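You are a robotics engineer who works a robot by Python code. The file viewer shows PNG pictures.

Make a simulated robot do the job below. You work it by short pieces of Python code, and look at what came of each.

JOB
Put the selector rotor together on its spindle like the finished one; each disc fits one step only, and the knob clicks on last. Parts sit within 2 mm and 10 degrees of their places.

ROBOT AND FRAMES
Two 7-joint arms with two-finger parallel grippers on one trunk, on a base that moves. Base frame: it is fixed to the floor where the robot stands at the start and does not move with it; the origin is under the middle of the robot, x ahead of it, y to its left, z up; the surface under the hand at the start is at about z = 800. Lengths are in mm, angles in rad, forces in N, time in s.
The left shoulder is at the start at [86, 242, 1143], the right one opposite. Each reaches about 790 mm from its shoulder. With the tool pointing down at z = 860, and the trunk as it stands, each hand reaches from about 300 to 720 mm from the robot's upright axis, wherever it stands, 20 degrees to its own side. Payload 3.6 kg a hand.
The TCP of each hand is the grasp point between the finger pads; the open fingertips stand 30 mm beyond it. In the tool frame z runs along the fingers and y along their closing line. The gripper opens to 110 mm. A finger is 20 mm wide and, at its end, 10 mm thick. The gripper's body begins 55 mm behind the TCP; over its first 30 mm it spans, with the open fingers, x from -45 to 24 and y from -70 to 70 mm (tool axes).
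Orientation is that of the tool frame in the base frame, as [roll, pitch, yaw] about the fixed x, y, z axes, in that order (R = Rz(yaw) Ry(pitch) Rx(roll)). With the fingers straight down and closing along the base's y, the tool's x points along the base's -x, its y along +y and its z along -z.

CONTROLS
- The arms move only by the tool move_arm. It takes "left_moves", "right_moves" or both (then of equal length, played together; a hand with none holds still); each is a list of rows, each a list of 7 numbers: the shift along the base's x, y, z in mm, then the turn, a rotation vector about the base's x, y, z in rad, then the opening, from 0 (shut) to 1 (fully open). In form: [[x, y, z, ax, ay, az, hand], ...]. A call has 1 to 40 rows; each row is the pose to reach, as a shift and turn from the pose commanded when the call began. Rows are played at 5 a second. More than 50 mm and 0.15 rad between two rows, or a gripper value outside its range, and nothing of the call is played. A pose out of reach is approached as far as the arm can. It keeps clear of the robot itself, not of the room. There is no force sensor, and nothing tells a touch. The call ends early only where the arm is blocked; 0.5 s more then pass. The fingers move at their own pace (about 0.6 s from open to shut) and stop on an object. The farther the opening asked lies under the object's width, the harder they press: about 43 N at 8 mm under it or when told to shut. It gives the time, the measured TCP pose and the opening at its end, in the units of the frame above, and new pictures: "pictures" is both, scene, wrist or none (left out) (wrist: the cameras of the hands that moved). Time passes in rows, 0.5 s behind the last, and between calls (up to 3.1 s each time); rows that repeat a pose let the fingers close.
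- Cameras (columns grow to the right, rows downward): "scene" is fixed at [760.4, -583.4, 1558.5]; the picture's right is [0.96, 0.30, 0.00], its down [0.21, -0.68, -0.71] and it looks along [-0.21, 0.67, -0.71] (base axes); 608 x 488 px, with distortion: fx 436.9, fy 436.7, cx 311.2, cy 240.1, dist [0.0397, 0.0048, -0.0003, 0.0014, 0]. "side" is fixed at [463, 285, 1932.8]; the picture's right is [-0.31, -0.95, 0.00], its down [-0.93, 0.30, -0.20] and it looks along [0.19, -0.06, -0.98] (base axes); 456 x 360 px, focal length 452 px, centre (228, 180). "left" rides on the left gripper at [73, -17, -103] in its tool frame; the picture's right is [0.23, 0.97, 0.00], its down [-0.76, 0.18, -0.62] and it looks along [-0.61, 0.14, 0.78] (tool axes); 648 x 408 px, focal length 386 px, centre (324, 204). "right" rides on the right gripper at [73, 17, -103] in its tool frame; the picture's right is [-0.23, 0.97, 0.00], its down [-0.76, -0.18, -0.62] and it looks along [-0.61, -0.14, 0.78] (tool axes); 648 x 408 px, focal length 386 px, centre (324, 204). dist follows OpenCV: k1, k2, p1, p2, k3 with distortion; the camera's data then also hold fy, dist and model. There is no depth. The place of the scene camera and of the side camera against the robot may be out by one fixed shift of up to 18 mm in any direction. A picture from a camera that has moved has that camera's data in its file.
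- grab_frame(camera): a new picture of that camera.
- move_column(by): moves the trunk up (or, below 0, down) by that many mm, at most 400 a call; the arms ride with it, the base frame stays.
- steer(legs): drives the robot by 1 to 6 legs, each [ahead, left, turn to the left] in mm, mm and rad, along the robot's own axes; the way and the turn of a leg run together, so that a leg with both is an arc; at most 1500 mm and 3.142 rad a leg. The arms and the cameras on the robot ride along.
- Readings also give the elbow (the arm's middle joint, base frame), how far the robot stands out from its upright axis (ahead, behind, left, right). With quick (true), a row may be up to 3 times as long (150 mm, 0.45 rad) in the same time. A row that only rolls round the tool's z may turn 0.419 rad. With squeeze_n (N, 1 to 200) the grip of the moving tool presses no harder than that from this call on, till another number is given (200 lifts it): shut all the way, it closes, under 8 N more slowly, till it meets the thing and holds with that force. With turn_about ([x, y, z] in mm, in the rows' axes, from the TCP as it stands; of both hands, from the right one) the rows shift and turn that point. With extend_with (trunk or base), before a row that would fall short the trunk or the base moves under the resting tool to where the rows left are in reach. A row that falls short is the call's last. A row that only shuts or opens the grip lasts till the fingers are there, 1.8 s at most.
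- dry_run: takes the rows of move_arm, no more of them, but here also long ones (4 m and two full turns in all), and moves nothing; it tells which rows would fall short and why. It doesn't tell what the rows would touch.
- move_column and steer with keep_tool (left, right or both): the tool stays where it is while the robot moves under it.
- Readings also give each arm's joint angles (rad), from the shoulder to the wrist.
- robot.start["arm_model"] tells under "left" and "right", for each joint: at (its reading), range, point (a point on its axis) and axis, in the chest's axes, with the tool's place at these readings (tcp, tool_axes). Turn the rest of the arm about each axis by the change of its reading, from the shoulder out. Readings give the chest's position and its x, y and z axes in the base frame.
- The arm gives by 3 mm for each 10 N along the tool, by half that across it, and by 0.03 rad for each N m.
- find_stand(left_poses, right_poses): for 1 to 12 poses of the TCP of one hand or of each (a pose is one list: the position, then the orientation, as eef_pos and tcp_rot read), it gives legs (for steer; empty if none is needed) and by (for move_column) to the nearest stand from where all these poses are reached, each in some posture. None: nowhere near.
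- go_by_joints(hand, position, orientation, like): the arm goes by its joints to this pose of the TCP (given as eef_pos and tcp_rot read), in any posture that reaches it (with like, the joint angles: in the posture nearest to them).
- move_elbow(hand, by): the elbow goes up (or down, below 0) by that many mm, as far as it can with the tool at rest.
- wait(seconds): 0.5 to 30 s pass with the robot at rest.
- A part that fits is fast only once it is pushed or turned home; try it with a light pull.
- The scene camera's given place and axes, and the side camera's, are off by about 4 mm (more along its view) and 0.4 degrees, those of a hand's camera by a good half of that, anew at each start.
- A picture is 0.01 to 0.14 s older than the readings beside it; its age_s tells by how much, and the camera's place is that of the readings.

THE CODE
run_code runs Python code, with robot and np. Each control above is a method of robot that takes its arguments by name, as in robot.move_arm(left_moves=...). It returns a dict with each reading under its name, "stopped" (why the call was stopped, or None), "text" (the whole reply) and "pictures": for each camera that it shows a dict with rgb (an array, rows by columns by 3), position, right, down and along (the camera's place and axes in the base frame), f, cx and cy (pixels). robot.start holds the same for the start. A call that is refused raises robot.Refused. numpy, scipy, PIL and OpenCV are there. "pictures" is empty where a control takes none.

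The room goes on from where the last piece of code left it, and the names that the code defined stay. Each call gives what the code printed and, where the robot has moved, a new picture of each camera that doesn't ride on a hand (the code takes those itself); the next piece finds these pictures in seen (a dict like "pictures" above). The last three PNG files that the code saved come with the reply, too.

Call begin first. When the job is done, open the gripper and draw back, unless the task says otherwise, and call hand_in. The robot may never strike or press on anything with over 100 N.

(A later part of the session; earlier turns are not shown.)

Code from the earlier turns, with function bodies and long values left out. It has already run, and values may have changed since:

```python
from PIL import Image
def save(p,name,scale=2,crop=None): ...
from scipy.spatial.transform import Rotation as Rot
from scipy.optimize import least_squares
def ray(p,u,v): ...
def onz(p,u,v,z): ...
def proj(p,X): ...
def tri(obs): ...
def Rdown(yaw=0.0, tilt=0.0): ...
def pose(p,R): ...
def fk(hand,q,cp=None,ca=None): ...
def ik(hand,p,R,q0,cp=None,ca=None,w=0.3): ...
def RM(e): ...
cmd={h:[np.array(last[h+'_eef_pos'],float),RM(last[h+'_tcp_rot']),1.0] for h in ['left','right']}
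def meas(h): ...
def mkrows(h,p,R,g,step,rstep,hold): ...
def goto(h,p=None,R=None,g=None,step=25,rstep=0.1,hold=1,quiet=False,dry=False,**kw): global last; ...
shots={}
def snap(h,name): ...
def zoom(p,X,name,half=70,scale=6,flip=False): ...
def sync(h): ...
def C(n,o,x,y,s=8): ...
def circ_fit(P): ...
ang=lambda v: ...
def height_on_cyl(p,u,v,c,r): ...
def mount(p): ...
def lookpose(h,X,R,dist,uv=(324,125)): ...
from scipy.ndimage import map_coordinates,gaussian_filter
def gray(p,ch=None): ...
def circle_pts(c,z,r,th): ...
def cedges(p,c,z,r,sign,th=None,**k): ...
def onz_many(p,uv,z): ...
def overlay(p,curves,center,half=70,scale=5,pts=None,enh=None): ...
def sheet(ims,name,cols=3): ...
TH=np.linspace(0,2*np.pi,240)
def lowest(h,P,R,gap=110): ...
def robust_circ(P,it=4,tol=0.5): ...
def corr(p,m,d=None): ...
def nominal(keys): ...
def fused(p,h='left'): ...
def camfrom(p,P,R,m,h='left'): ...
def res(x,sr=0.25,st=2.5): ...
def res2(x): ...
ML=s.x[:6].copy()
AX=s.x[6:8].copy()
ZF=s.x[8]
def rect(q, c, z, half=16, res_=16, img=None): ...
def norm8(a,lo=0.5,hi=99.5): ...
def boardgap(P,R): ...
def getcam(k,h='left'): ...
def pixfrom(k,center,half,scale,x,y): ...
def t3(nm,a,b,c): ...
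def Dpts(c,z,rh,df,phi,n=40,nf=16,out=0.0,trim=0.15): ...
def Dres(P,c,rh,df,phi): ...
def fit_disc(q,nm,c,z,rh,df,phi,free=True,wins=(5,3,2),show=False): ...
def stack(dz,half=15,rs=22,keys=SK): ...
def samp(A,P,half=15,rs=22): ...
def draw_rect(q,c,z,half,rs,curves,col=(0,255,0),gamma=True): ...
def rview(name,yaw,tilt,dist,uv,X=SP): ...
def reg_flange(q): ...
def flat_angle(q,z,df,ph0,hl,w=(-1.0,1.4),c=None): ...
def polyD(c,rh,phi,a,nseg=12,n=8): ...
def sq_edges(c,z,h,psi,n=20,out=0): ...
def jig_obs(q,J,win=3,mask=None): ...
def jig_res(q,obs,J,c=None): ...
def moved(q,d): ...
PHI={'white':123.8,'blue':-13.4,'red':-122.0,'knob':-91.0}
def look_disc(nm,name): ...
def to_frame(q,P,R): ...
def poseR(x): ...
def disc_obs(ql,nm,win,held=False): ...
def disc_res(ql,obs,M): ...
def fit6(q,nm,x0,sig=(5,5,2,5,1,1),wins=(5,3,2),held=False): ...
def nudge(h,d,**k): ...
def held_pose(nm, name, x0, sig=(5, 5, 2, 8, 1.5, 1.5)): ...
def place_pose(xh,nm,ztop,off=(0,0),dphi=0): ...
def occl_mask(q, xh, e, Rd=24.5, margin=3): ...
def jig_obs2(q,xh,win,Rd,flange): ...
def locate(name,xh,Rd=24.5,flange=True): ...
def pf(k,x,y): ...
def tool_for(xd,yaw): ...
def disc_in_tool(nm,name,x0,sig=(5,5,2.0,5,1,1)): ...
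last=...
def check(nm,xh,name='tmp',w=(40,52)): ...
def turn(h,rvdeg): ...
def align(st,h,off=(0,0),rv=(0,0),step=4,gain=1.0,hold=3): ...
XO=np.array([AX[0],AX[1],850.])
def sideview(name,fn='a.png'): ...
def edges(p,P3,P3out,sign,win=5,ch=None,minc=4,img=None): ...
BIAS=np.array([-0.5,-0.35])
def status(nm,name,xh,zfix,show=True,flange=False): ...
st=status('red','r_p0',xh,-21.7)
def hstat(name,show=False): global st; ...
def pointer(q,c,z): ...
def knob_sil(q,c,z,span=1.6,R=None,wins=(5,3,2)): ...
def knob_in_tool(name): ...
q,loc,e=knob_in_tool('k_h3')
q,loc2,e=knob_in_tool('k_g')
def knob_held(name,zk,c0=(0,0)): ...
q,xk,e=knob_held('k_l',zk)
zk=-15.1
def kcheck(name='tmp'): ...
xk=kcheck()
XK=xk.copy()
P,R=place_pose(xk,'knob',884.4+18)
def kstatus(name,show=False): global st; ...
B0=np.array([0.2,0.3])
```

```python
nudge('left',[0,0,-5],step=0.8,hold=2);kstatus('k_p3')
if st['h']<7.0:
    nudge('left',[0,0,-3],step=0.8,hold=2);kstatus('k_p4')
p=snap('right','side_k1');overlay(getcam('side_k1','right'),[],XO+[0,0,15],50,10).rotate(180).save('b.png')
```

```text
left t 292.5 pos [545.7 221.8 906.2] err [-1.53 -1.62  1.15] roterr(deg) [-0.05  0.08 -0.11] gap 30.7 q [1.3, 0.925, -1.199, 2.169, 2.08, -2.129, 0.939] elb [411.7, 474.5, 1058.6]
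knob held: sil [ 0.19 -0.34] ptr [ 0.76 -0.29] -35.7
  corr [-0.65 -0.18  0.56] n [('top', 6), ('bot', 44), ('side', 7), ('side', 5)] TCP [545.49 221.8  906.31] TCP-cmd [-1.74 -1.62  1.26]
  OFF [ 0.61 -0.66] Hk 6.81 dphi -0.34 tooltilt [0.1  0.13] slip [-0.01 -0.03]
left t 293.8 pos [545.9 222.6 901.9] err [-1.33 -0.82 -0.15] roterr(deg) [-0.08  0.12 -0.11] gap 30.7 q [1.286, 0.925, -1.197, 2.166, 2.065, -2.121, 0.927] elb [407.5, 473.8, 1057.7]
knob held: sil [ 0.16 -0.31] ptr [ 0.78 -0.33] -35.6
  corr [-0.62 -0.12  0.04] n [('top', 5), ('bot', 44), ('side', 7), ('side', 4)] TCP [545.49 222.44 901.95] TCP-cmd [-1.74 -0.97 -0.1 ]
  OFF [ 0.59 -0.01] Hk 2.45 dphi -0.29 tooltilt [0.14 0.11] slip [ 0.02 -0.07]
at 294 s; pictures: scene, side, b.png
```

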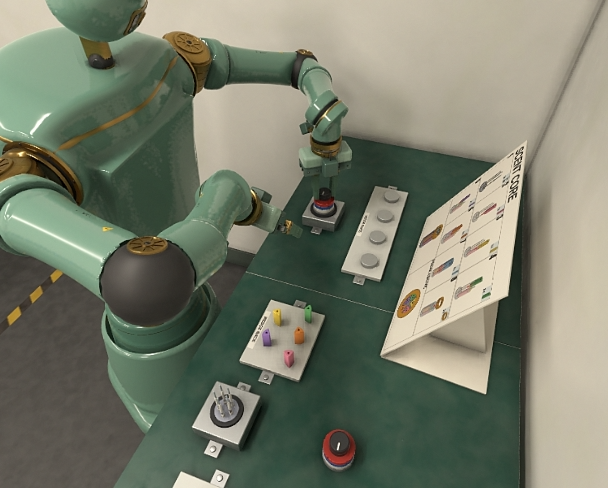

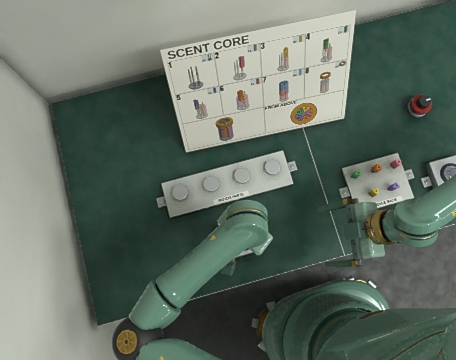

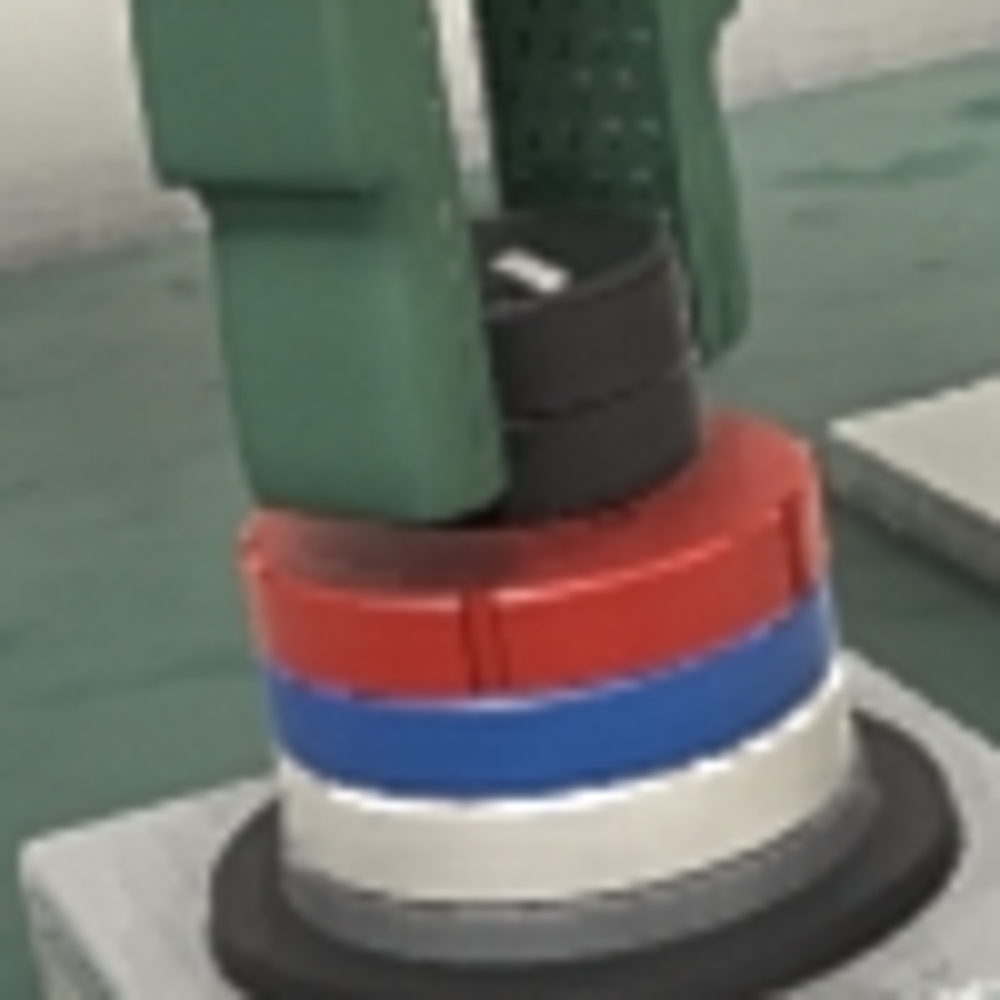

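```python
for i in range(5):
    nudge('left',[0,0,-2],step=1,hold=2,quiet=True);kstatus(f'k_q{i}')
p=snap('right','side_k2');overlay(getcam('side_k2','right'),[],XO+[0,0,15],50,10).rotate(180).save('b.png')
```

```text
knob held: sil [ 0.17 -0.32] ptr [ 0.77 -0.26] -36.0
  corr [-0.33 -0.52  0.38] n [('top', 4), ('bot', 44), ('side', 6), ('side', 4)] TCP [545.62 222.43 900.55] TCP-cmd [-1.61 -0.99  0.5 ]
  OFF [ 0.71 -0.03] Hk 1.05 dphi -0.68 tooltilt [0.2  0.14] slip [ 0. -0.]
knob held: sil [ 0.18 -0.32] ptr [ 0.81 -0.31] -36.0
  corr [-0.31 -0.52  0.32] n [('top', 4), ('bot', 44), ('side', 7), ('side', 4)] TCP [545.32 222.28 900.08] TCP-cmd [-1.91 -1.14  2.02]
  OFF [ 0.42 -0.2 ] Hk 0.58 dphi -0.68 tooltilt [0.17 0.2 ] slip [ 0.04 -0.05]
knob held: sil [ 0.18 -0.33] ptr [ 0.79 -0.32] -35.9
  corr [-0.33 -0.44  0.34] n [('top', 4), ('bot', 44), ('side', 7), ('side', 4)] TCP [545.41 222.33 900.07] TCP-cmd [-1.82 -1.09  4.01]
  OFF [ 0.48 -0.16] Hk 0.57 dphi -0.56 tooltilt [0.27 0.25] slip [ 0.02 -0.06]
knob held: sil [ 0.17 -0.3 ] ptr [ 0.78 -0.29] -36.2
  corr [-0.16  0.11  0.18] n [('top', 4), ('bot', 44), ('side', 7), ('side', 4)] TCP [545.21 222.21 900.07] TCP-cmd [-2.02 -1.21  6.01]
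  OFF [ 0.33 -0.27] Hk 0.57 dphi -0.82 tooltilt [0.08 0.19] slip [ 0.02 -0.03]
knob held: sil [ 0.18 -0.31] ptr [ 0.79 -0.24] -36.3
  corr [-0.08 -0.38  0.17] n [('top', 4), ('bot', 44), ('side', 7), ('side', 4)] TCP [545.02 222.22 900.08] TCP-cmd [-2.21 -1.2   8.03]
  OFF [ 0.2  -0.26] Hk 0.59 dphi -0.91 tooltilt [-0.16  0.18] slip [0.02 0.02]
at 298 s; pictures: scene, side, b.png
```

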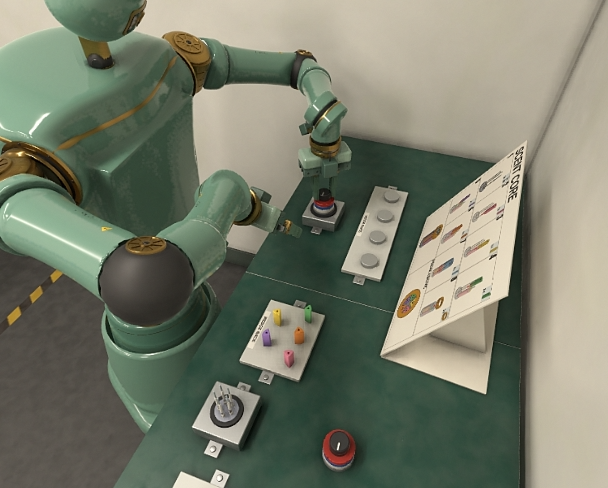

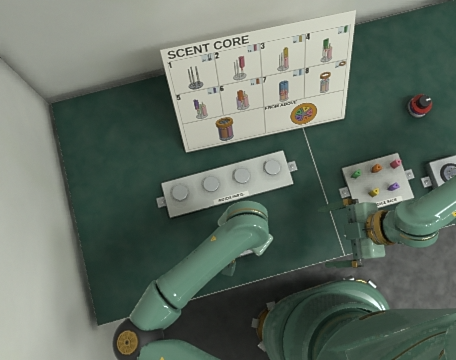

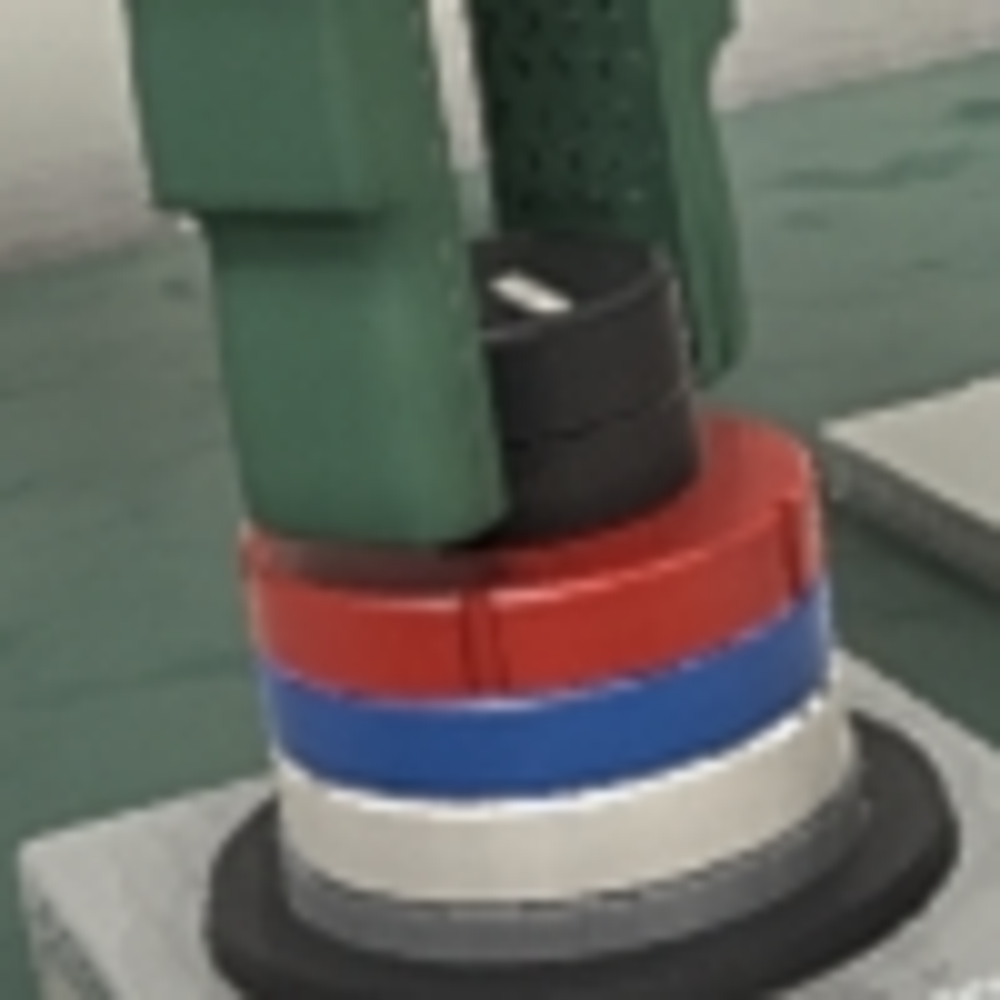

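```python
nudge('left',[-0.4,-0.2,7.7],step=2,hold=2);kstatus('k_n');snap('right','side_k3')
nudge('left',[0,0,2.2],step=0.7,hold=3);kstatus('k_pull');snap('right','side_k4')
sheet([overlay(getcam('side_k2','right'),[],XO+[0,0,15],50,7).rotate(180),overlay(dict(getcam('side_k2','right'),rgb=shots['side_k4']['rgb']),[],XO+[0,0,15],50,7).rotate(180)],'b.png',2)
```

```text
left t 299.6 pos [545.4 222.9 900. ] err [-1.43 -0.32  0.25] roterr(deg) [-0.13  0.09 -0.17] gap 30.7 q [1.281, 0.927, -1.199, 2.168, 2.054, -2.114, 0.923] elb [408.9, 471.6, 1058.5]
knob held: sil [ 0.17 -0.31] ptr [ 0.78 -0.3 ] -36.0
  corr [-0.02 -0.07  0.24] n [('top', 4), ('bot', 44), ('side', 7), ('side', 4)] TCP [545.2  222.2  900.03] TCP-cmd [-1.63 -1.01  0.28]
  OFF [ 0.3  -0.28] Hk 0.53 dphi -0.76 tooltilt [0.12 0.22] slip [ 0.01 -0.04]
left t 301.1 pos [545.4 222.9 900. ] err [-1.43 -0.32 -1.95] roterr(deg) [-0.16  0.14 -0.17] gap 30.7 q [1.283, 0.927, -1.199, 2.169, 2.058, -2.114, 0.925] elb [408.9, 471.6, 1058.5]
knob held: sil [ 0.2  -0.33] ptr [ 0.72 -0.34] -35.8
  corr [-0.38 -0.06  0.31] n [('top', 4), ('bot', 44), ('side', 6), ('side', 4)] TCP [545.21 222.22 900.05] TCP-cmd [-1.62 -1.   -1.9 ]
  OFF [ 0.29 -0.27] Hk 0.55 dphi -0.48 tooltilt [0.2  0.23] slip [-0.05 -0.08]
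at 301 s; pictures: scene, side, b.png
```

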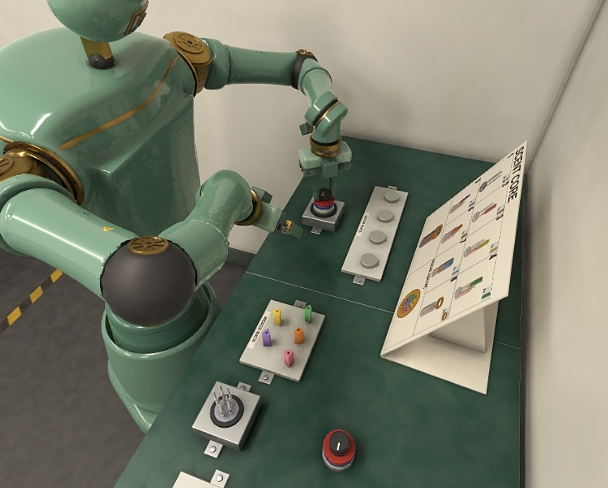

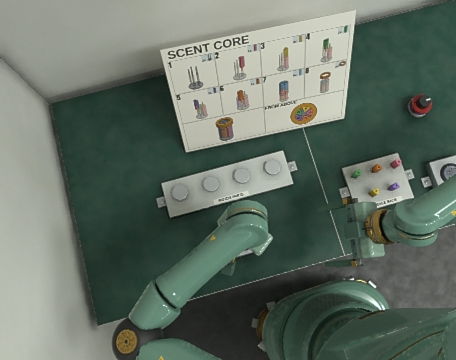

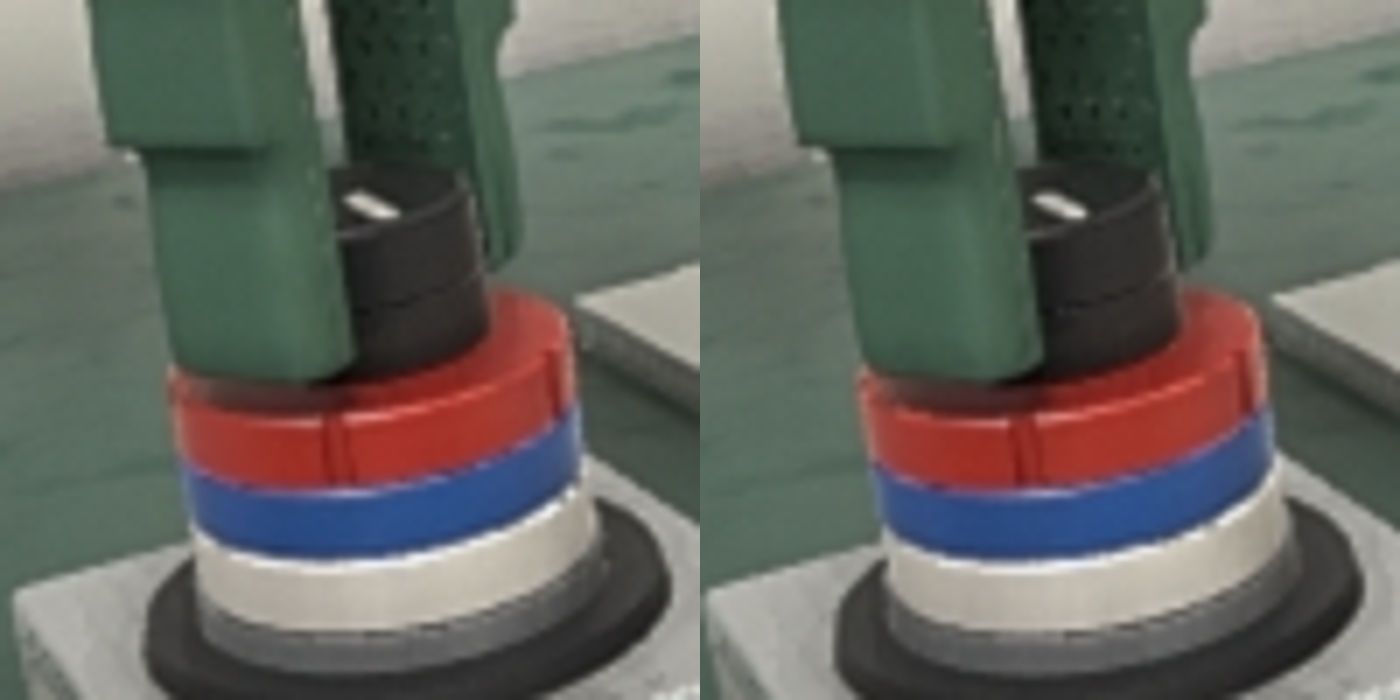

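```python
nudge('left',[0,0,1.3],step=0.7,hold=3);kstatus('k_pull2')
nudge('left',[-0.3,-0.2,-4.2],step=1,hold=2);kstatus('k_n2')
```

```text
left t 302.2 pos [546.2 220.8 903.6] err [-0.63 -2.42  0.35] roterr(deg) [ 0.03  0.06 -0.17] gap 30.7 q [1.295, 0.927, -1.203, 2.168, 2.07, -2.121, 0.93] elb [407.0, 476.1, 1057.9]
knob held: sil [ 0.16 -0.33] ptr [ 0.74 -0.37] -35.6
  corr [-0.62  0.2   0.41] n [('top', 5), ('bot', 44), ('side', 7), ('side', 4)] TCP [545.51 222.14 903.68] TCP-cmd [-1.31 -1.08  0.42]
  OFF [ 0.63 -0.3 ] Hk 4.18 dphi -0.25 tooltilt [0.1  0.06] slip [-0.03 -0.11]
left t 303.7 pos [545.8 222.3 898.8] err [-0.73 -0.72 -0.25] roterr(deg) [ 0.03  0.06 -0.17] gap 30.7 q [1.281, 0.927, -1.201, 2.168, 2.053, -2.114, 0.925] elb [407.5, 474.2, 1057.2]
knob held: sil [ 0.2 -0.3] ptr [ 0.78 -0.33] -35.9
  corr [-0.75 -0.11  0.74] n [('top', 4), ('bot', 44), ('side', 6), ('side', 4)] TCP [544.92 222.22 899.58] TCP-cmd [-1.61 -0.8   0.53]
  OFF [ 0.03 -0.24] Hk 0.08 dphi -0.63 tooltilt [0.1  0.11] slip [ 0.01 -0.07]
at 304 s; pictures: scene, side
```

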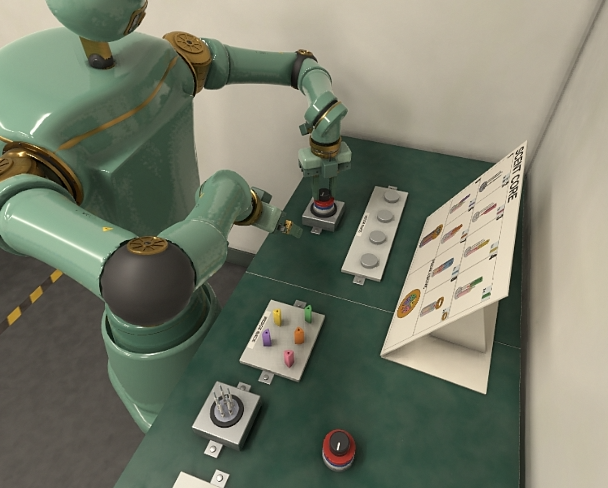

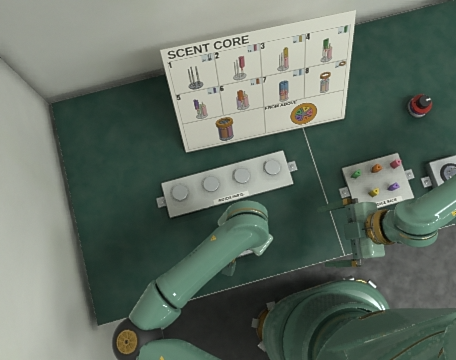

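```python
ims=[]
for k in ['k_p4','k_pull','k_pull2','k_n2']:
    ims.append(Image.fromarray(shots[k]['rgb'].astype(np.uint8)).crop((235,20,415,200)).resize((720,720),Image.BICUBIC))
sheet(ims,'a.png',2)
snap('right','side_k5')
sheet([overlay(dict(getcam('side_k2','right'),rgb=shots[k]['rgb']),[],XO+[0,0,15],50,7).rotate(180) for k in ['side_k4','side_k5']],'b.png',2)
```

```text
at 304 s; pictures: a.png, b.png
```

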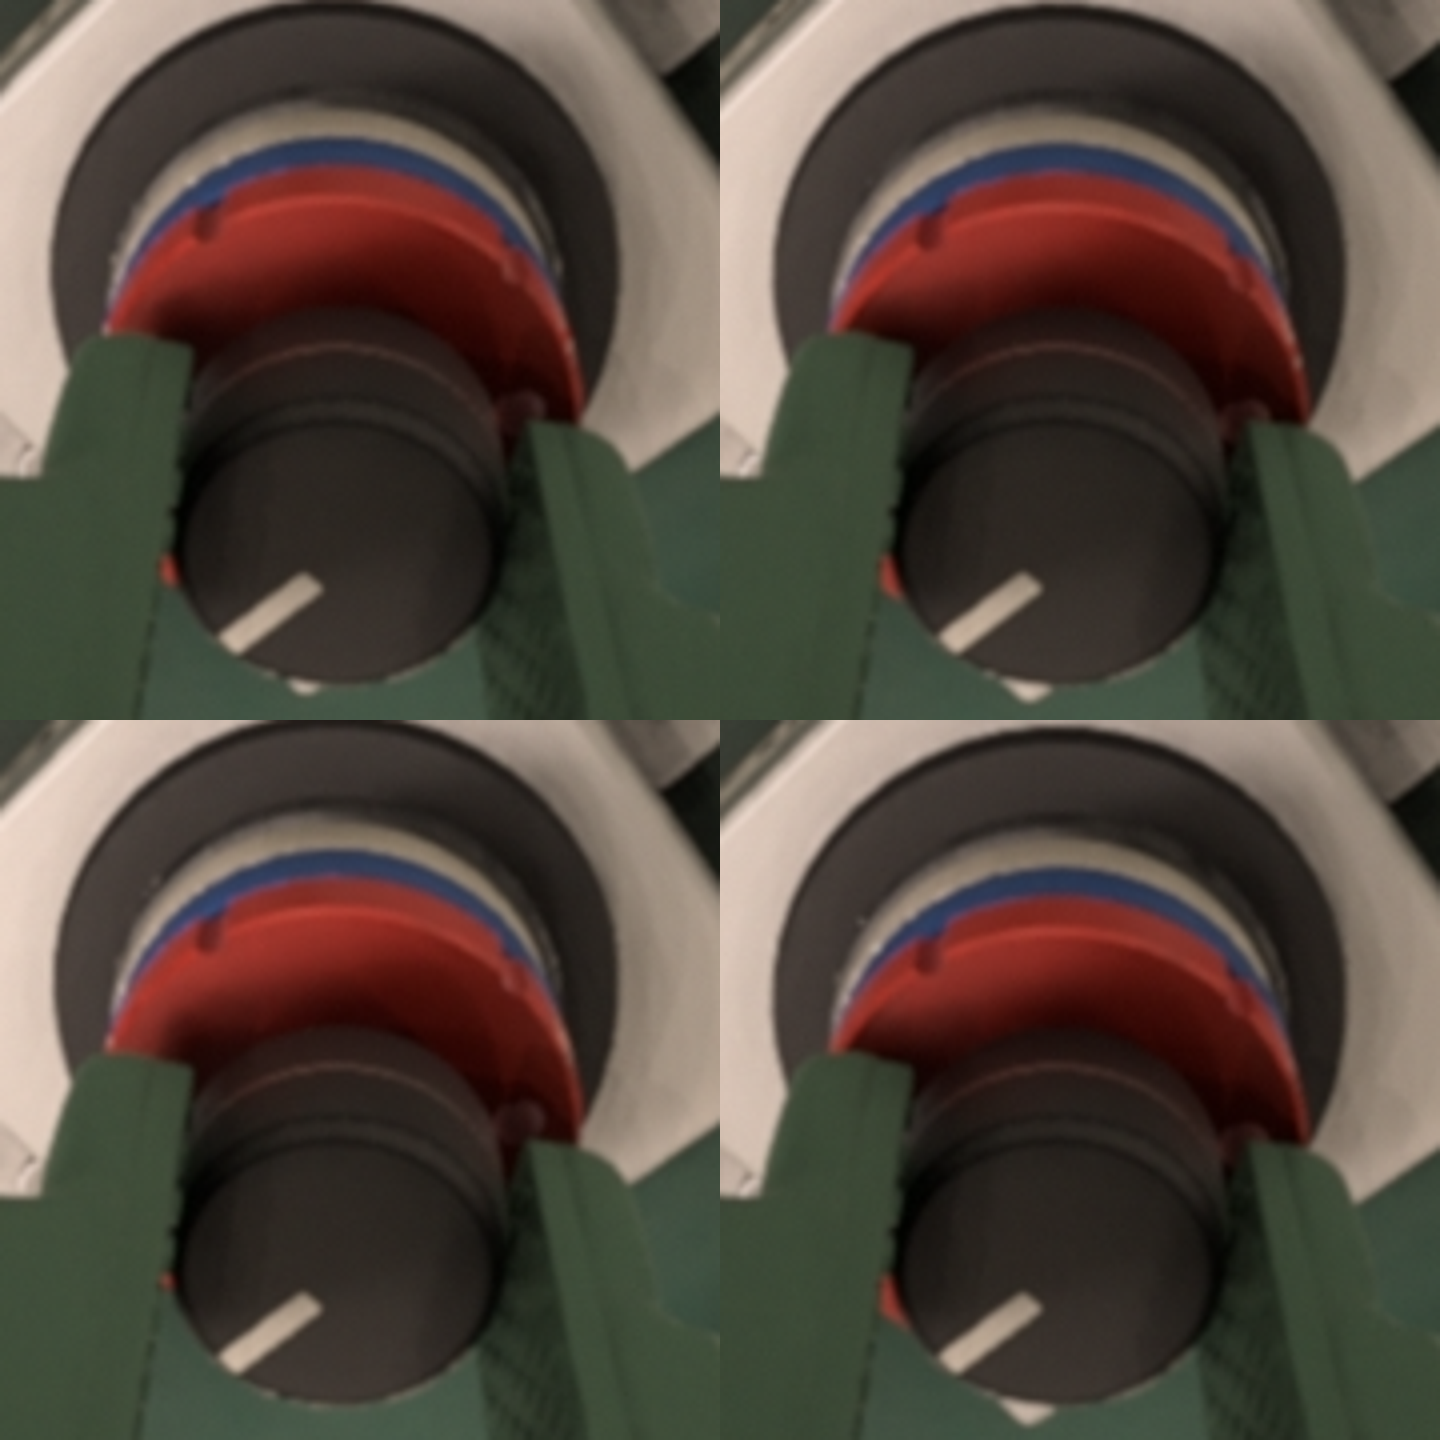

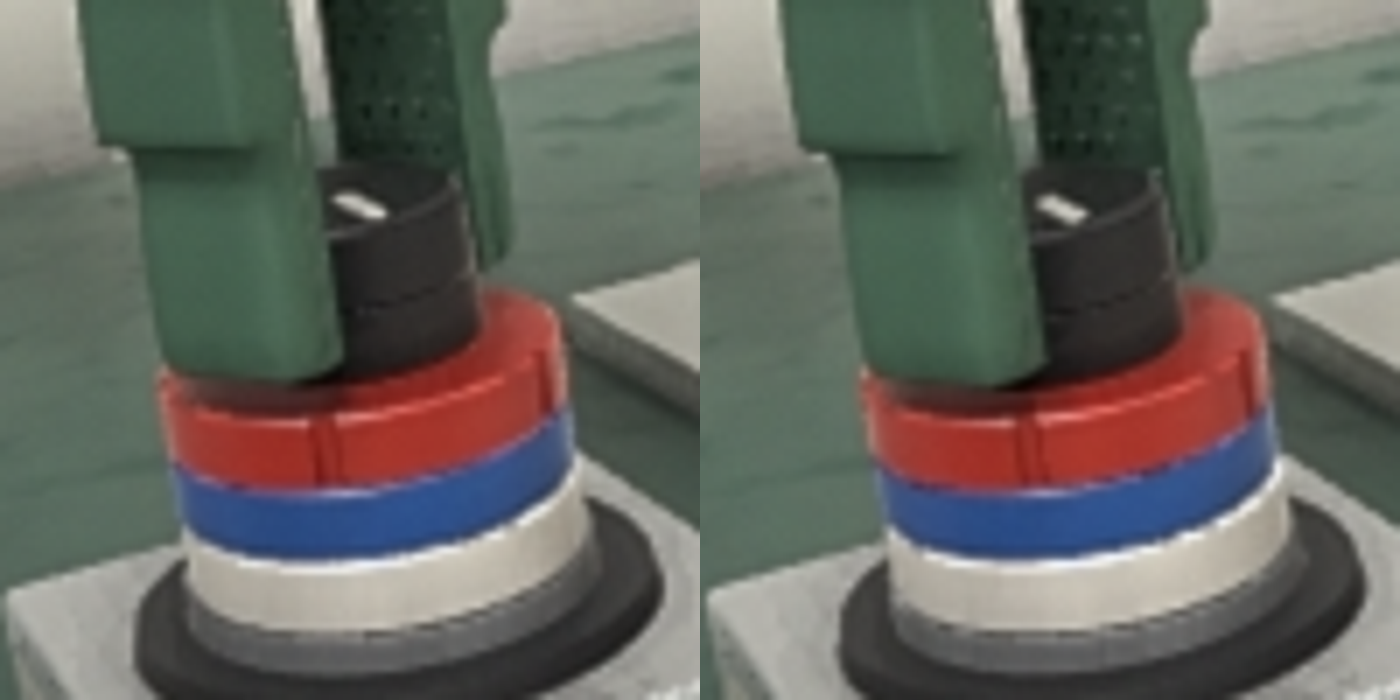

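```python
nudge('left',[0,0,-3],step=1,hold=2,quiet=True);kstatus('k_r0')
nudge('left',[0,0,-4],step=1,hold=3,quiet=True);kstatus('k_r1')
nudge('left',[0,0,7],step=1.5,hold=2,quiet=True);kstatus('k_r2')
nudge('left',[0,0,1.6],step=0.6,hold=3,quiet=True);kstatus('k_r3')
```

```text
knob held: sil [ 0.2  -0.31] ptr [ 0.74 -0.3 ] -35.9
  corr [-0.74 -0.1   0.77] n [('top', 4), ('bot', 44), ('side', 6), ('side', 4)] TCP [544.89 222.13 899.52] TCP-cmd [-1.64 -0.89  3.46]
  OFF [ 0.01 -0.32] Hk 0.02 dphi -0.64 tooltilt [0.09 0.1 ] slip [-0.03 -0.04]
knob held: sil [ 0.18 -0.32] ptr [ 0.78 -0.33] -35.9
  corr [-0.76 -0.02  0.69] n [('top', 4), ('bot', 44), ('side', 7), ('side', 4)] TCP [545.03 222.12 899.41] TCP-cmd [-1.5  -0.89  7.36]
  OFF [ 0.14 -0.36] Hk -0.08 dphi -0.66 tooltilt [0.13 0.21] slip [ 0.02 -0.07]
knob held: sil [ 0.2  -0.33] ptr [ 0.79 -0.34] -35.9
  corr [-0.92 -0.31  0.47] n [('top', 4), ('bot', 44), ('side', 6), ('side', 4)] TCP [545.41 222.54 900.08] TCP-cmd [-1.12 -0.48  1.03]
  OFF [0.5  0.08] Hk 0.58 dphi -0.61 tooltilt [0.2  0.13] slip [ 0.02 -0.08]
knob held: sil [ 0.18 -0.31] ptr [ 0.77 -0.34] -35.9
  corr [-0.48  0.01  0.3 ] n [('top', 5), ('bot', 44), ('side', 7), ('side', 4)] TCP [544.93 222.28 901.64] TCP-cmd [-1.6  -0.74  0.98]
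  OFF [ 0.04 -0.17] Hk 2.14 dphi -0.57 tooltilt [0.07 0.08] slip [ 0.   -0.08]
at 309 s; pictures: scene, side
```

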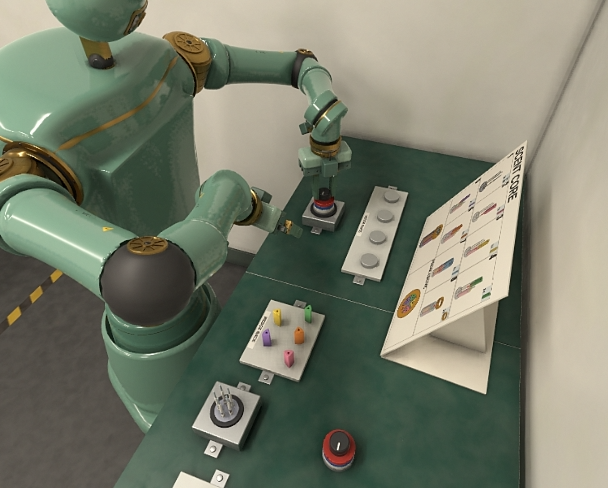

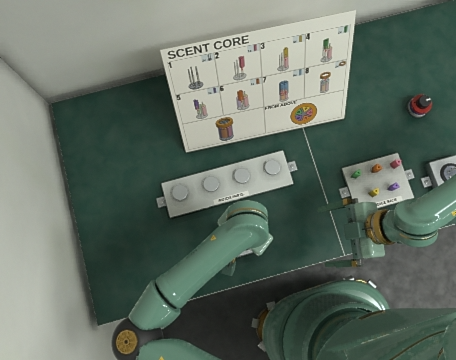

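```python
nudge('left',[0,0,10],step=1.5,hold=0,quiet=True)
nudge('left',[0,0,12],step=3,hold=4,quiet=True);kstatus('k_s0')
p=snap('right','side_k6');overlay(getcam('side_k6','right'),[],XO+[0,0,20],50,10).rotate(180).save('b.png')
B0=np.array([0.3,0.0])
st['dphi']=0;align(st,13,off=B0,gain=0.5,step=2);kstatus('k_s1')
for i in range(3):
    if np.linalg.norm(st['off']-B0)<0.5: break
    st['dphi']=0;align(st,st['h']-0.5,off=B0,gain=0.45,step=2);kstatus('k_s2')
```

```text
knob held: sil [ 0.18 -0.35] ptr [ 0.8  -0.34] -36.0
  corr [-0.23  0.37  0.36] n [('top', 11), ('bot', 44), ('side', 10), ('side', 7)] TCP [544.89 222.51 922.63] TCP-cmd [-1.64 -0.51 -0.03]
  OFF [0.01 0.08] Hk 23.12 dphi -0.66 tooltilt [0.09 0.04] slip [ 0.03 -0.08]
left t 314.4 pos [545.  221.6 912.1] err [-1.68 -1.38 -0.43] roterr(deg) [ 0.03  0.06 -0.17] gap 30.7 q [1.332, 0.934, -1.215, 2.178, 2.103, -2.126, 0.946] elb [407.8, 475.1, 1066.3]
knob held: sil [ 0.22 -0.33] ptr [ 0.77 -0.32] -36.0
  corr [-0.22  0.71  0.57] n [('top', 7), ('bot', 44), ('side', 8), ('side', 5)] TCP [544.19 222.37 912.94] TCP-cmd [-2.48 -0.61  0.41]
  OFF [-0.69 -0.07] Hk 13.44 dphi -0.63 tooltilt [0.1  0.07] slip [-0.   -0.06]
left t 315.3 pos [545.9 221.6 913. ] err [-1.22 -1.41  0.97] roterr(deg) [ 0.03  0.06 -0.17] gap 30.7 q [1.332, 0.93, -1.215, 2.175, 2.103, -2.126, 0.944] elb [411.2, 475.0, 1067.6]
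knob held: sil [ 0.22 -0.34] ptr [ 0.76 -0.33] -35.9
  corr [-0.03 -0.26 -0.05] n [('top', 7), ('bot', 44), ('side', 8), ('side', 6)] TCP [545.12 221.98 912.98] TCP-cmd [-2.   -1.03  0.95]
  OFF [ 0.24 -0.46] Hk 13.48 dphi -0.55 tooltilt [0.09 0.05] slip [-0.01 -0.07]
at 315 s; pictures: scene, side, b.png
```

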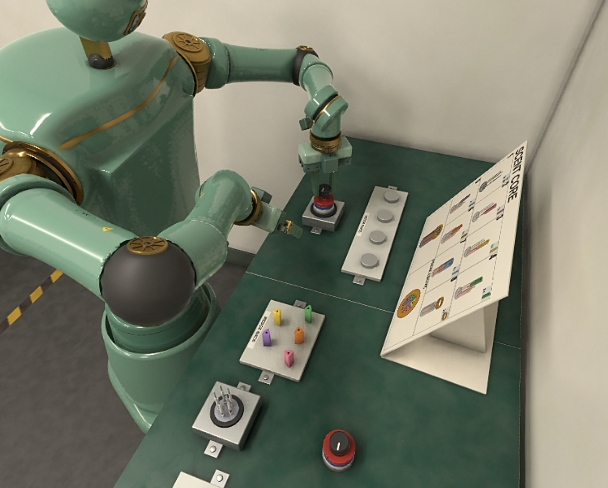

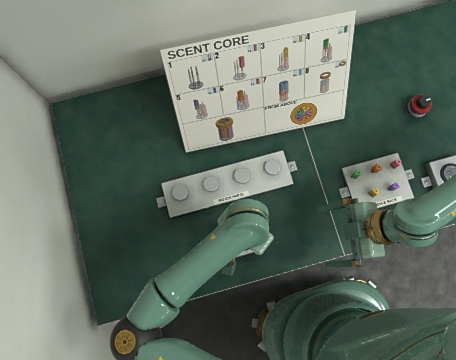

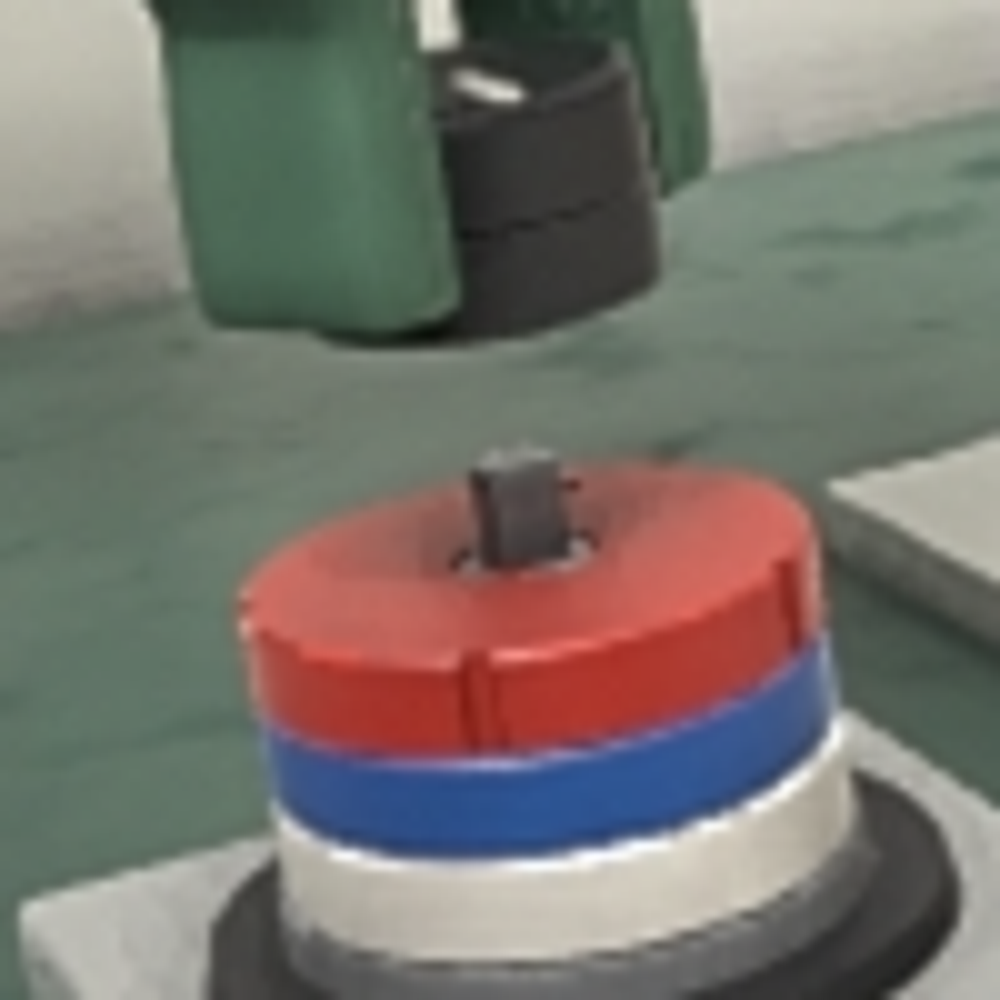

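```python
nudge('left',[0,0.1,-7],step=0.9,hold=2,quiet=True);kstatus('k_t0')
assert st['h']<7.6
nudge('left',[0,0,-4],step=0.9,hold=2,quiet=True);kstatus('k_t1')
for i in range(3):
    nudge('left',[0,0,-2.5],step=1,hold=2,quiet=True);kstatus(f'k_t{i+2}')
```

```text
knob held: sil [ 0.16 -0.32] ptr [ 0.79 -0.32] -36.0
  corr [ 0.2  -0.41  0.12] n [('top', 5), ('bot', 44), ('side', 7), ('side', 5)] TCP [545.78 222.88 906.72] TCP-cmd [-1.35 -0.23  1.7 ]
  OFF [0.87 0.43] Hk 7.22 dphi -0.69 tooltilt [0.19 0.09] slip [ 0.02 -0.06]
knob held: sil [ 0.18 -0.31] ptr [ 0.79 -0.31] -36.1
  corr [-0.1   0.48 -0.38] n [('top', 5), ('bot', 44), ('side', 7), ('side', 4)] TCP [544.85 222.54 902.76] TCP-cmd [-2.28 -0.57  1.73]
  OFF [-0.01  0.08] Hk 3.26 dphi -0.77 tooltilt [-0.02  0.13] slip [ 0.02 -0.05]
knob held: sil [ 0.19 -0.31] ptr [ 0.79 -0.31] -36.1
  corr [-0.5   0.25 -0.27] n [('top', 4), ('bot', 44), ('side', 7), ('side', 4)] TCP [545.12 222.17 900.13] TCP-cmd [-2.01 -0.95  1.6 ]
  OFF [ 0.23 -0.3 ] Hk 0.63 dphi -0.78 tooltilt [0.1  0.16] slip [ 0.03 -0.05]
knob held: sil [ 0.18 -0.31] ptr [ 0.74 -0.27] -36.1
  corr [-0.53  0.26 -0.25] n [('top', 4), ('bot', 44), ('side', 7), ('side', 4)] TCP [545.17 222.14 900.08] TCP-cmd [-1.95 -0.98  4.05]
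  OFF [ 0.28 -0.33] Hk 0.58 dphi -0.8 tooltilt [0.12 0.15] slip [-0.03 -0.01]
knob held: sil [ 0.21 -0.32] ptr [ 0.78 -0.27] -36.2
  corr [-0.46  0.19 -0.24] n [('top', 4), ('bot', 44), ('side', 7), ('side', 4)] TCP [545.14 222.09 900.08] TCP-cmd [-1.99 -1.02  6.55]
  OFF [ 0.27 -0.37] Hk 0.58 dphi -0.89 tooltilt [0.02 0.13] slip [ 0.01 -0.01]
at 322 s; pictures: scene, side
```

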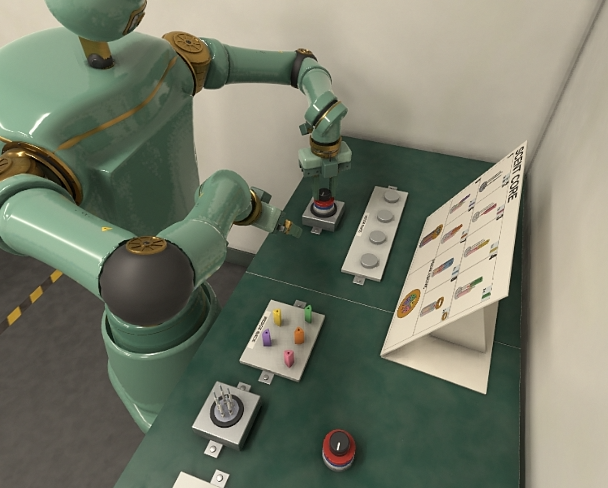

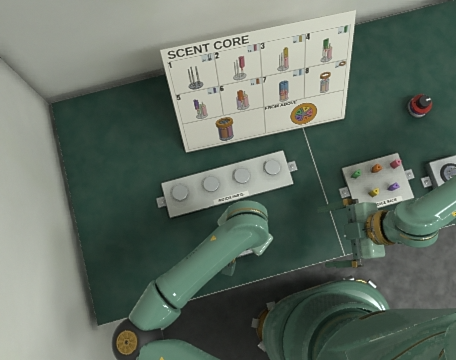

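```python
nudge('left',[-0.6,-0.2,6.0],step=1.5,hold=2,quiet=True);kstatus('k_u0')
nudge('left',[0,0,1.6],step=0.5,hold=3,quiet=True);kstatus('k_u1')
nudge('left',[0,0,-2.6],step=0.8,hold=2,quiet=True);kstatus('k_u2')
```

```text
knob held: sil [ 0.21 -0.34] ptr [ 0.75 -0.32] -36.1
  corr [-0.48  0.34 -0.25] n [('top', 4), ('bot', 44), ('side', 7), ('side', 4)] TCP [545.18 222.22 900.08] TCP-cmd [-1.34 -0.69  0.55]
  OFF [ 0.29 -0.28] Hk 0.59 dphi -0.65 tooltilt [0.12 0.27] slip [-0.01 -0.06]
knob held: sil [ 0.14 -0.36] ptr [ 0.75 -0.36] -36.1
  corr [-0.12  0.27  0.62] n [('top', 5), ('bot', 44), ('side', 7), ('side', 4)] TCP [545.05 221.93 902.27] TCP-cmd [-1.47 -0.99  1.14]
  OFF [ 0.16 -0.52] Hk 2.77 dphi -0.73 tooltilt [0.14 0.06] slip [-0.02 -0.1 ]
knob held: sil [ 0.18 -0.38] ptr [ 0.79 -0.37] -36.1
  corr [-1.03  0.77 -0.2 ] n [('top', 4), ('bot', 44), ('side', 7), ('side', 4)] TCP [545.62 222.32 900.01] TCP-cmd [-0.91 -0.6   1.48]
  OFF [ 0.68 -0.16] Hk 0.51 dphi -0.84 tooltilt [0.28 0.18] slip [ 0.02 -0.11]
at 327 s; pictures: scene, side
```

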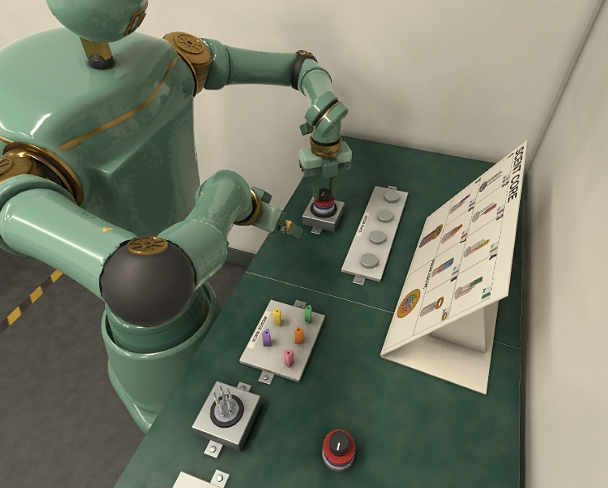

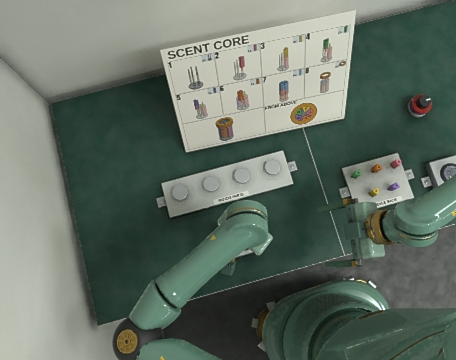

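```python
nudge('left',[0,0,-2.5],step=1,hold=2,quiet=True);kstatus('k_v0')
nudge('left',[0,0,-2.5],step=1,hold=2,quiet=True);kstatus('k_v1')
```

```text
knob held: sil [ 0.19 -0.37] ptr [ 0.74 -0.34] -36.1
  corr [-0.97  0.78 -0.29] n [('top', 4), ('bot', 44), ('side', 7), ('side', 4)] TCP [545.38 222.17 899.89] TCP-cmd [-1.14 -0.74  3.86]
  OFF [ 0.49 -0.3 ] Hk 0.39 dphi -0.81 tooltilt [0.12 0.15] slip [-0.03 -0.08]
knob held: sil [ 0.18 -0.37] ptr [ 0.74 -0.34] -36.1
  corr [-0.9   0.79 -0.27] n [('top', 4), ('bot', 44), ('side', 7), ('side', 4)] TCP [545.4  221.99 899.82] TCP-cmd [-1.13 -0.92  6.29]
  OFF [ 0.51 -0.47] Hk 0.33 dphi -0.83 tooltilt [0.08 0.14] slip [-0.03 -0.08]
at 329 s; pictures: scene, side
```

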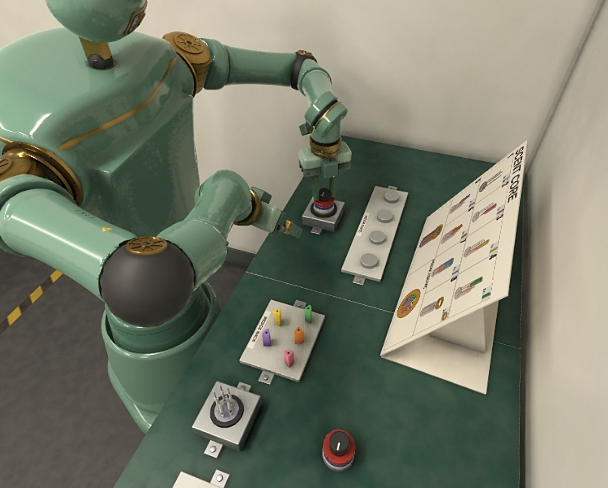

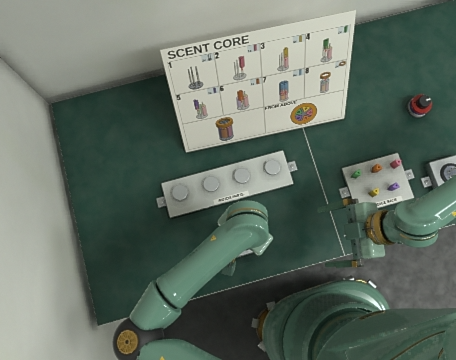

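```python
snap('right','side_k7')
qr=getcam('side_k2','right');u0,v0=proj(qr,XO+[0,0,15])[0];u0=int(round(u0))-50;v0=int(round(v0))-50
def box(x0,y0,x1,y1): # from the rotated 10x picture
    return (u0+100-x1//10,v0+100-y1//10,u0+100-x0//10,v0+100-y0//10)
def shift(ref,img,b):
    A=gaussian_filter(gray(shots[ref]),0.7);B=gaussian_filter(gray(shots[img]),0.7)
    yy,xx=np.mgrid[b[1]:b[3],b[0]:b[2]];a=A[yy,xx].ravel();best=None
    for dy0 in(0,2,4):
        s=least_squares(lambda d:d[2]*map_coordinates(B,[yy.ravel()+d[1],xx.ravel()+d[0]],order=3)+d[3]-a,[0,dy0,1,0])
        if best is None or s.cost<best.cost: best=s
    return best.x[:2]
bk=box(500,230,680,350);bd=box(260,600,860,900);bf=box(130,130,400,270)
def kh(k):
    a,b,c=shift('side_k2',k,bk),shift('side_k2',k,bd),shift('side_k2',k,bf);print(k,'knob',a-b,'finger',c-b,'discs',b)
for k in ['side_k1','side_k3','side_k4','side_k5','side_k7']: kh(k)
print(proj(qr,[545.6,221.4,885])-proj(qr,[545.6,221.4,884]))
```

```text
side_k1 knob [0.06 2.3 ] finger [0.13 2.57] discs [0.78 0.06]
side_k3 knob [0.11 0.16] finger [0.15 0.17] discs [ 0.92 -0.31]
side_k4 knob [0.06 0.17] finger [0.26 0.33] discs [ 1.31 -0.14]
side_k5 knob [ 0.44 -0.38] finger [ 0.34 -0.48] discs [0.89 0.  ]
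side_k7 knob [0.21 0.03] finger [0.12 0.21] discs [-0.16 -0.25]
[[0.17 1.12]]
at 329 s; pictures: none, as the robot has not moved
```

```python
def lraw(name):
    # pose from the picture with one fixed prior (k_q3), so that reading noise drops out
    shots['_f']=dict(shots['k_q3'],rgb=shots[name]['rgb']);q,d,jo=locate('_f',XK,Rd=16,flange=False)
    return q['P']-[545.3,222.2,899.5]
for k in ['k_q0','k_q1','k_q2','k_q3','k_q4','k_n','k_pull','k_n2','k_r0','k_r1','k_r2','k_t2','k_t3','k_t4','k_u0','k_u2','k_v0','k_v1']: print(k,lraw(k))
def probe(name):
    xk=kcheck(name);snap('right','s_'+name);r_=lraw(name);print('   ',name,'raw',r_,'lag',round(899.5+r_[2]-cmd['left'][0][2],2),'slip',xk[:2]-XK[:2]);kh('s_'+name)
for i in range(3):
    nudge('left',[0,0,-2.4],step=0.8,hold=2,quiet=True);probe(f'k_w{i}')
```

```text
k_q0 [0.16 0.25 0.97]
k_q1 [-0.09  0.05  0.57]
k_q2 [-0.13  0.03  0.51]
k_q3 [-0.09  0.01  0.57]
k_q4 [-0.01  0.05  0.66]
k_n [-0.14 -0.02  0.55]
k_pull [-0.23 -0.02  0.54]
k_n2 [-0.39  0.12  0.18]
k_r0 [-0.42  0.05  0.14]
k_r1 [-0.35 -0.07  0.09]
k_r2 [-0.03  0.39  0.58]
k_t2 [-0.17  0.01  0.54]
k_t3 [-0.14 -0.02  0.52]
k_t4 [-0.06 -0.02  0.52]
k_u0 [-0.15 -0.08  0.5 ]
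k_u2 [0.1  0.1  0.41]
k_v0 [0.04 0.01 0.36]
k_v1 [ 0.08 -0.13  0.33]
knob held: sil [ 0.2  -0.36] ptr [ 0.76 -0.32] -36.4
    k_w0 raw [ 0.1  -0.3   0.31] lag 8.68 slip [-0.01 -0.06]
s_k_w0 knob [0.25 0.05] finger [0.11 0.03] discs [-0.36 -0.55]
knob held: sil [ 0.34 -0.38] ptr [ 0.93 -0.2 ] -36.0
    k_w1 raw [ 0.44 -0.21  0.21] lag 10.98 slip [0.16 0.06]
s_k_w1 knob [-0.06  0.01] finger [ 0.09 -0.63] discs [-0.71 -0.59]
knob held: sil [ 1.16 -0.11] ptr [ 1.67 -0.03] -36.0
    k_w2 raw [ 0.42 -0.22 -0.81] lag 12.36 slip [0.9  0.23]
s_k_w2 knob [-0.07 -0.11] finger [-0.09 -2.29] discs [-0.48 -0.73]
at 332 s; pictures: scene, side
```

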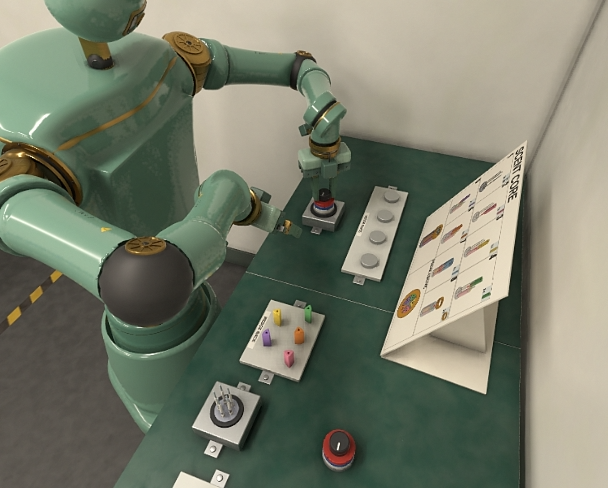

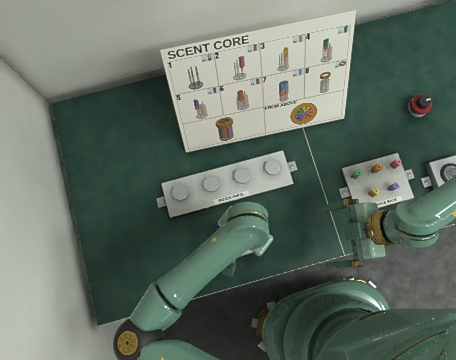

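```python
nudge('left',[0,0,9.5],step=1.5,hold=2,quiet=True);probe('k_x0')
goto('left',g=0.36,hold=4);snap('right','s_k_x1');kh('s_k_x1')
nudge('left',[0,0,4],step=1.5,hold=2);snap('right','s_k_x2');kh('s_k_x2')
snap('left','k_x2');q,d,jo=locate('k_x2',XK,Rd=16,flange=False);print(q['P'],q['P']-cmd['left'][0])
c,r_,e=knob_sil(q,AX,884.9,span=0.9,R=14.98);pi_,an,mu=pointer(q,c,884.9);cp=pi_-2.75*np.array([np.cos(np.radians(an)),np.sin(np.radians(an))]);print(cp-AX,an,q['RR'].T@(np.r_[cp,884.9]-q['P']))
```

```text
knob held: sil [ 1.16 -0.05] ptr [ 1.68 -0.03] -36.1
    k_x0 raw [ 0.03  0.01 -0.71] lag 2.96 slip [0.91 0.23]
s_k_x0 knob [0.05 0.04] finger [-0.07 -2.02] discs [ 0.85 -0.74]
left t 335.3 pos [545.2 221.4 896.3] err [-1.32 -1.51  0.47] roterr(deg) [-0.29  0.12 -0.11] gap 39.9 q [1.271, 0.927, -1.196, 2.168, 2.046, -2.108, 0.92] elb [408.5, 473.3, 1054.9]
s_k_x1 knob [0.01 0.21] finger [0.85 1.76] discs [ 0.97 -0.47]
left t 336.4 pos [544.3 222.9 899.7] err [-2.22 -0.01 -0.13] roterr(deg) [-0.29  0.12 -0.11] gap 39.9 q [1.283, 0.932, -1.196, 2.173, 2.061, -2.114, 0.927] elb [406.3, 472.5, 1057.1]
s_k_x2 knob [0.11 0.24] finger [ 5.43 -0.67] discs [ 0.94 -0.33]
[543.81 222.64 900.58] [-2.71 -0.27  0.75]
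[-0.61  0.09] -91.15807866172001 [-1.57  0.46 15.68]
at 336 s; pictures: scene, side
```

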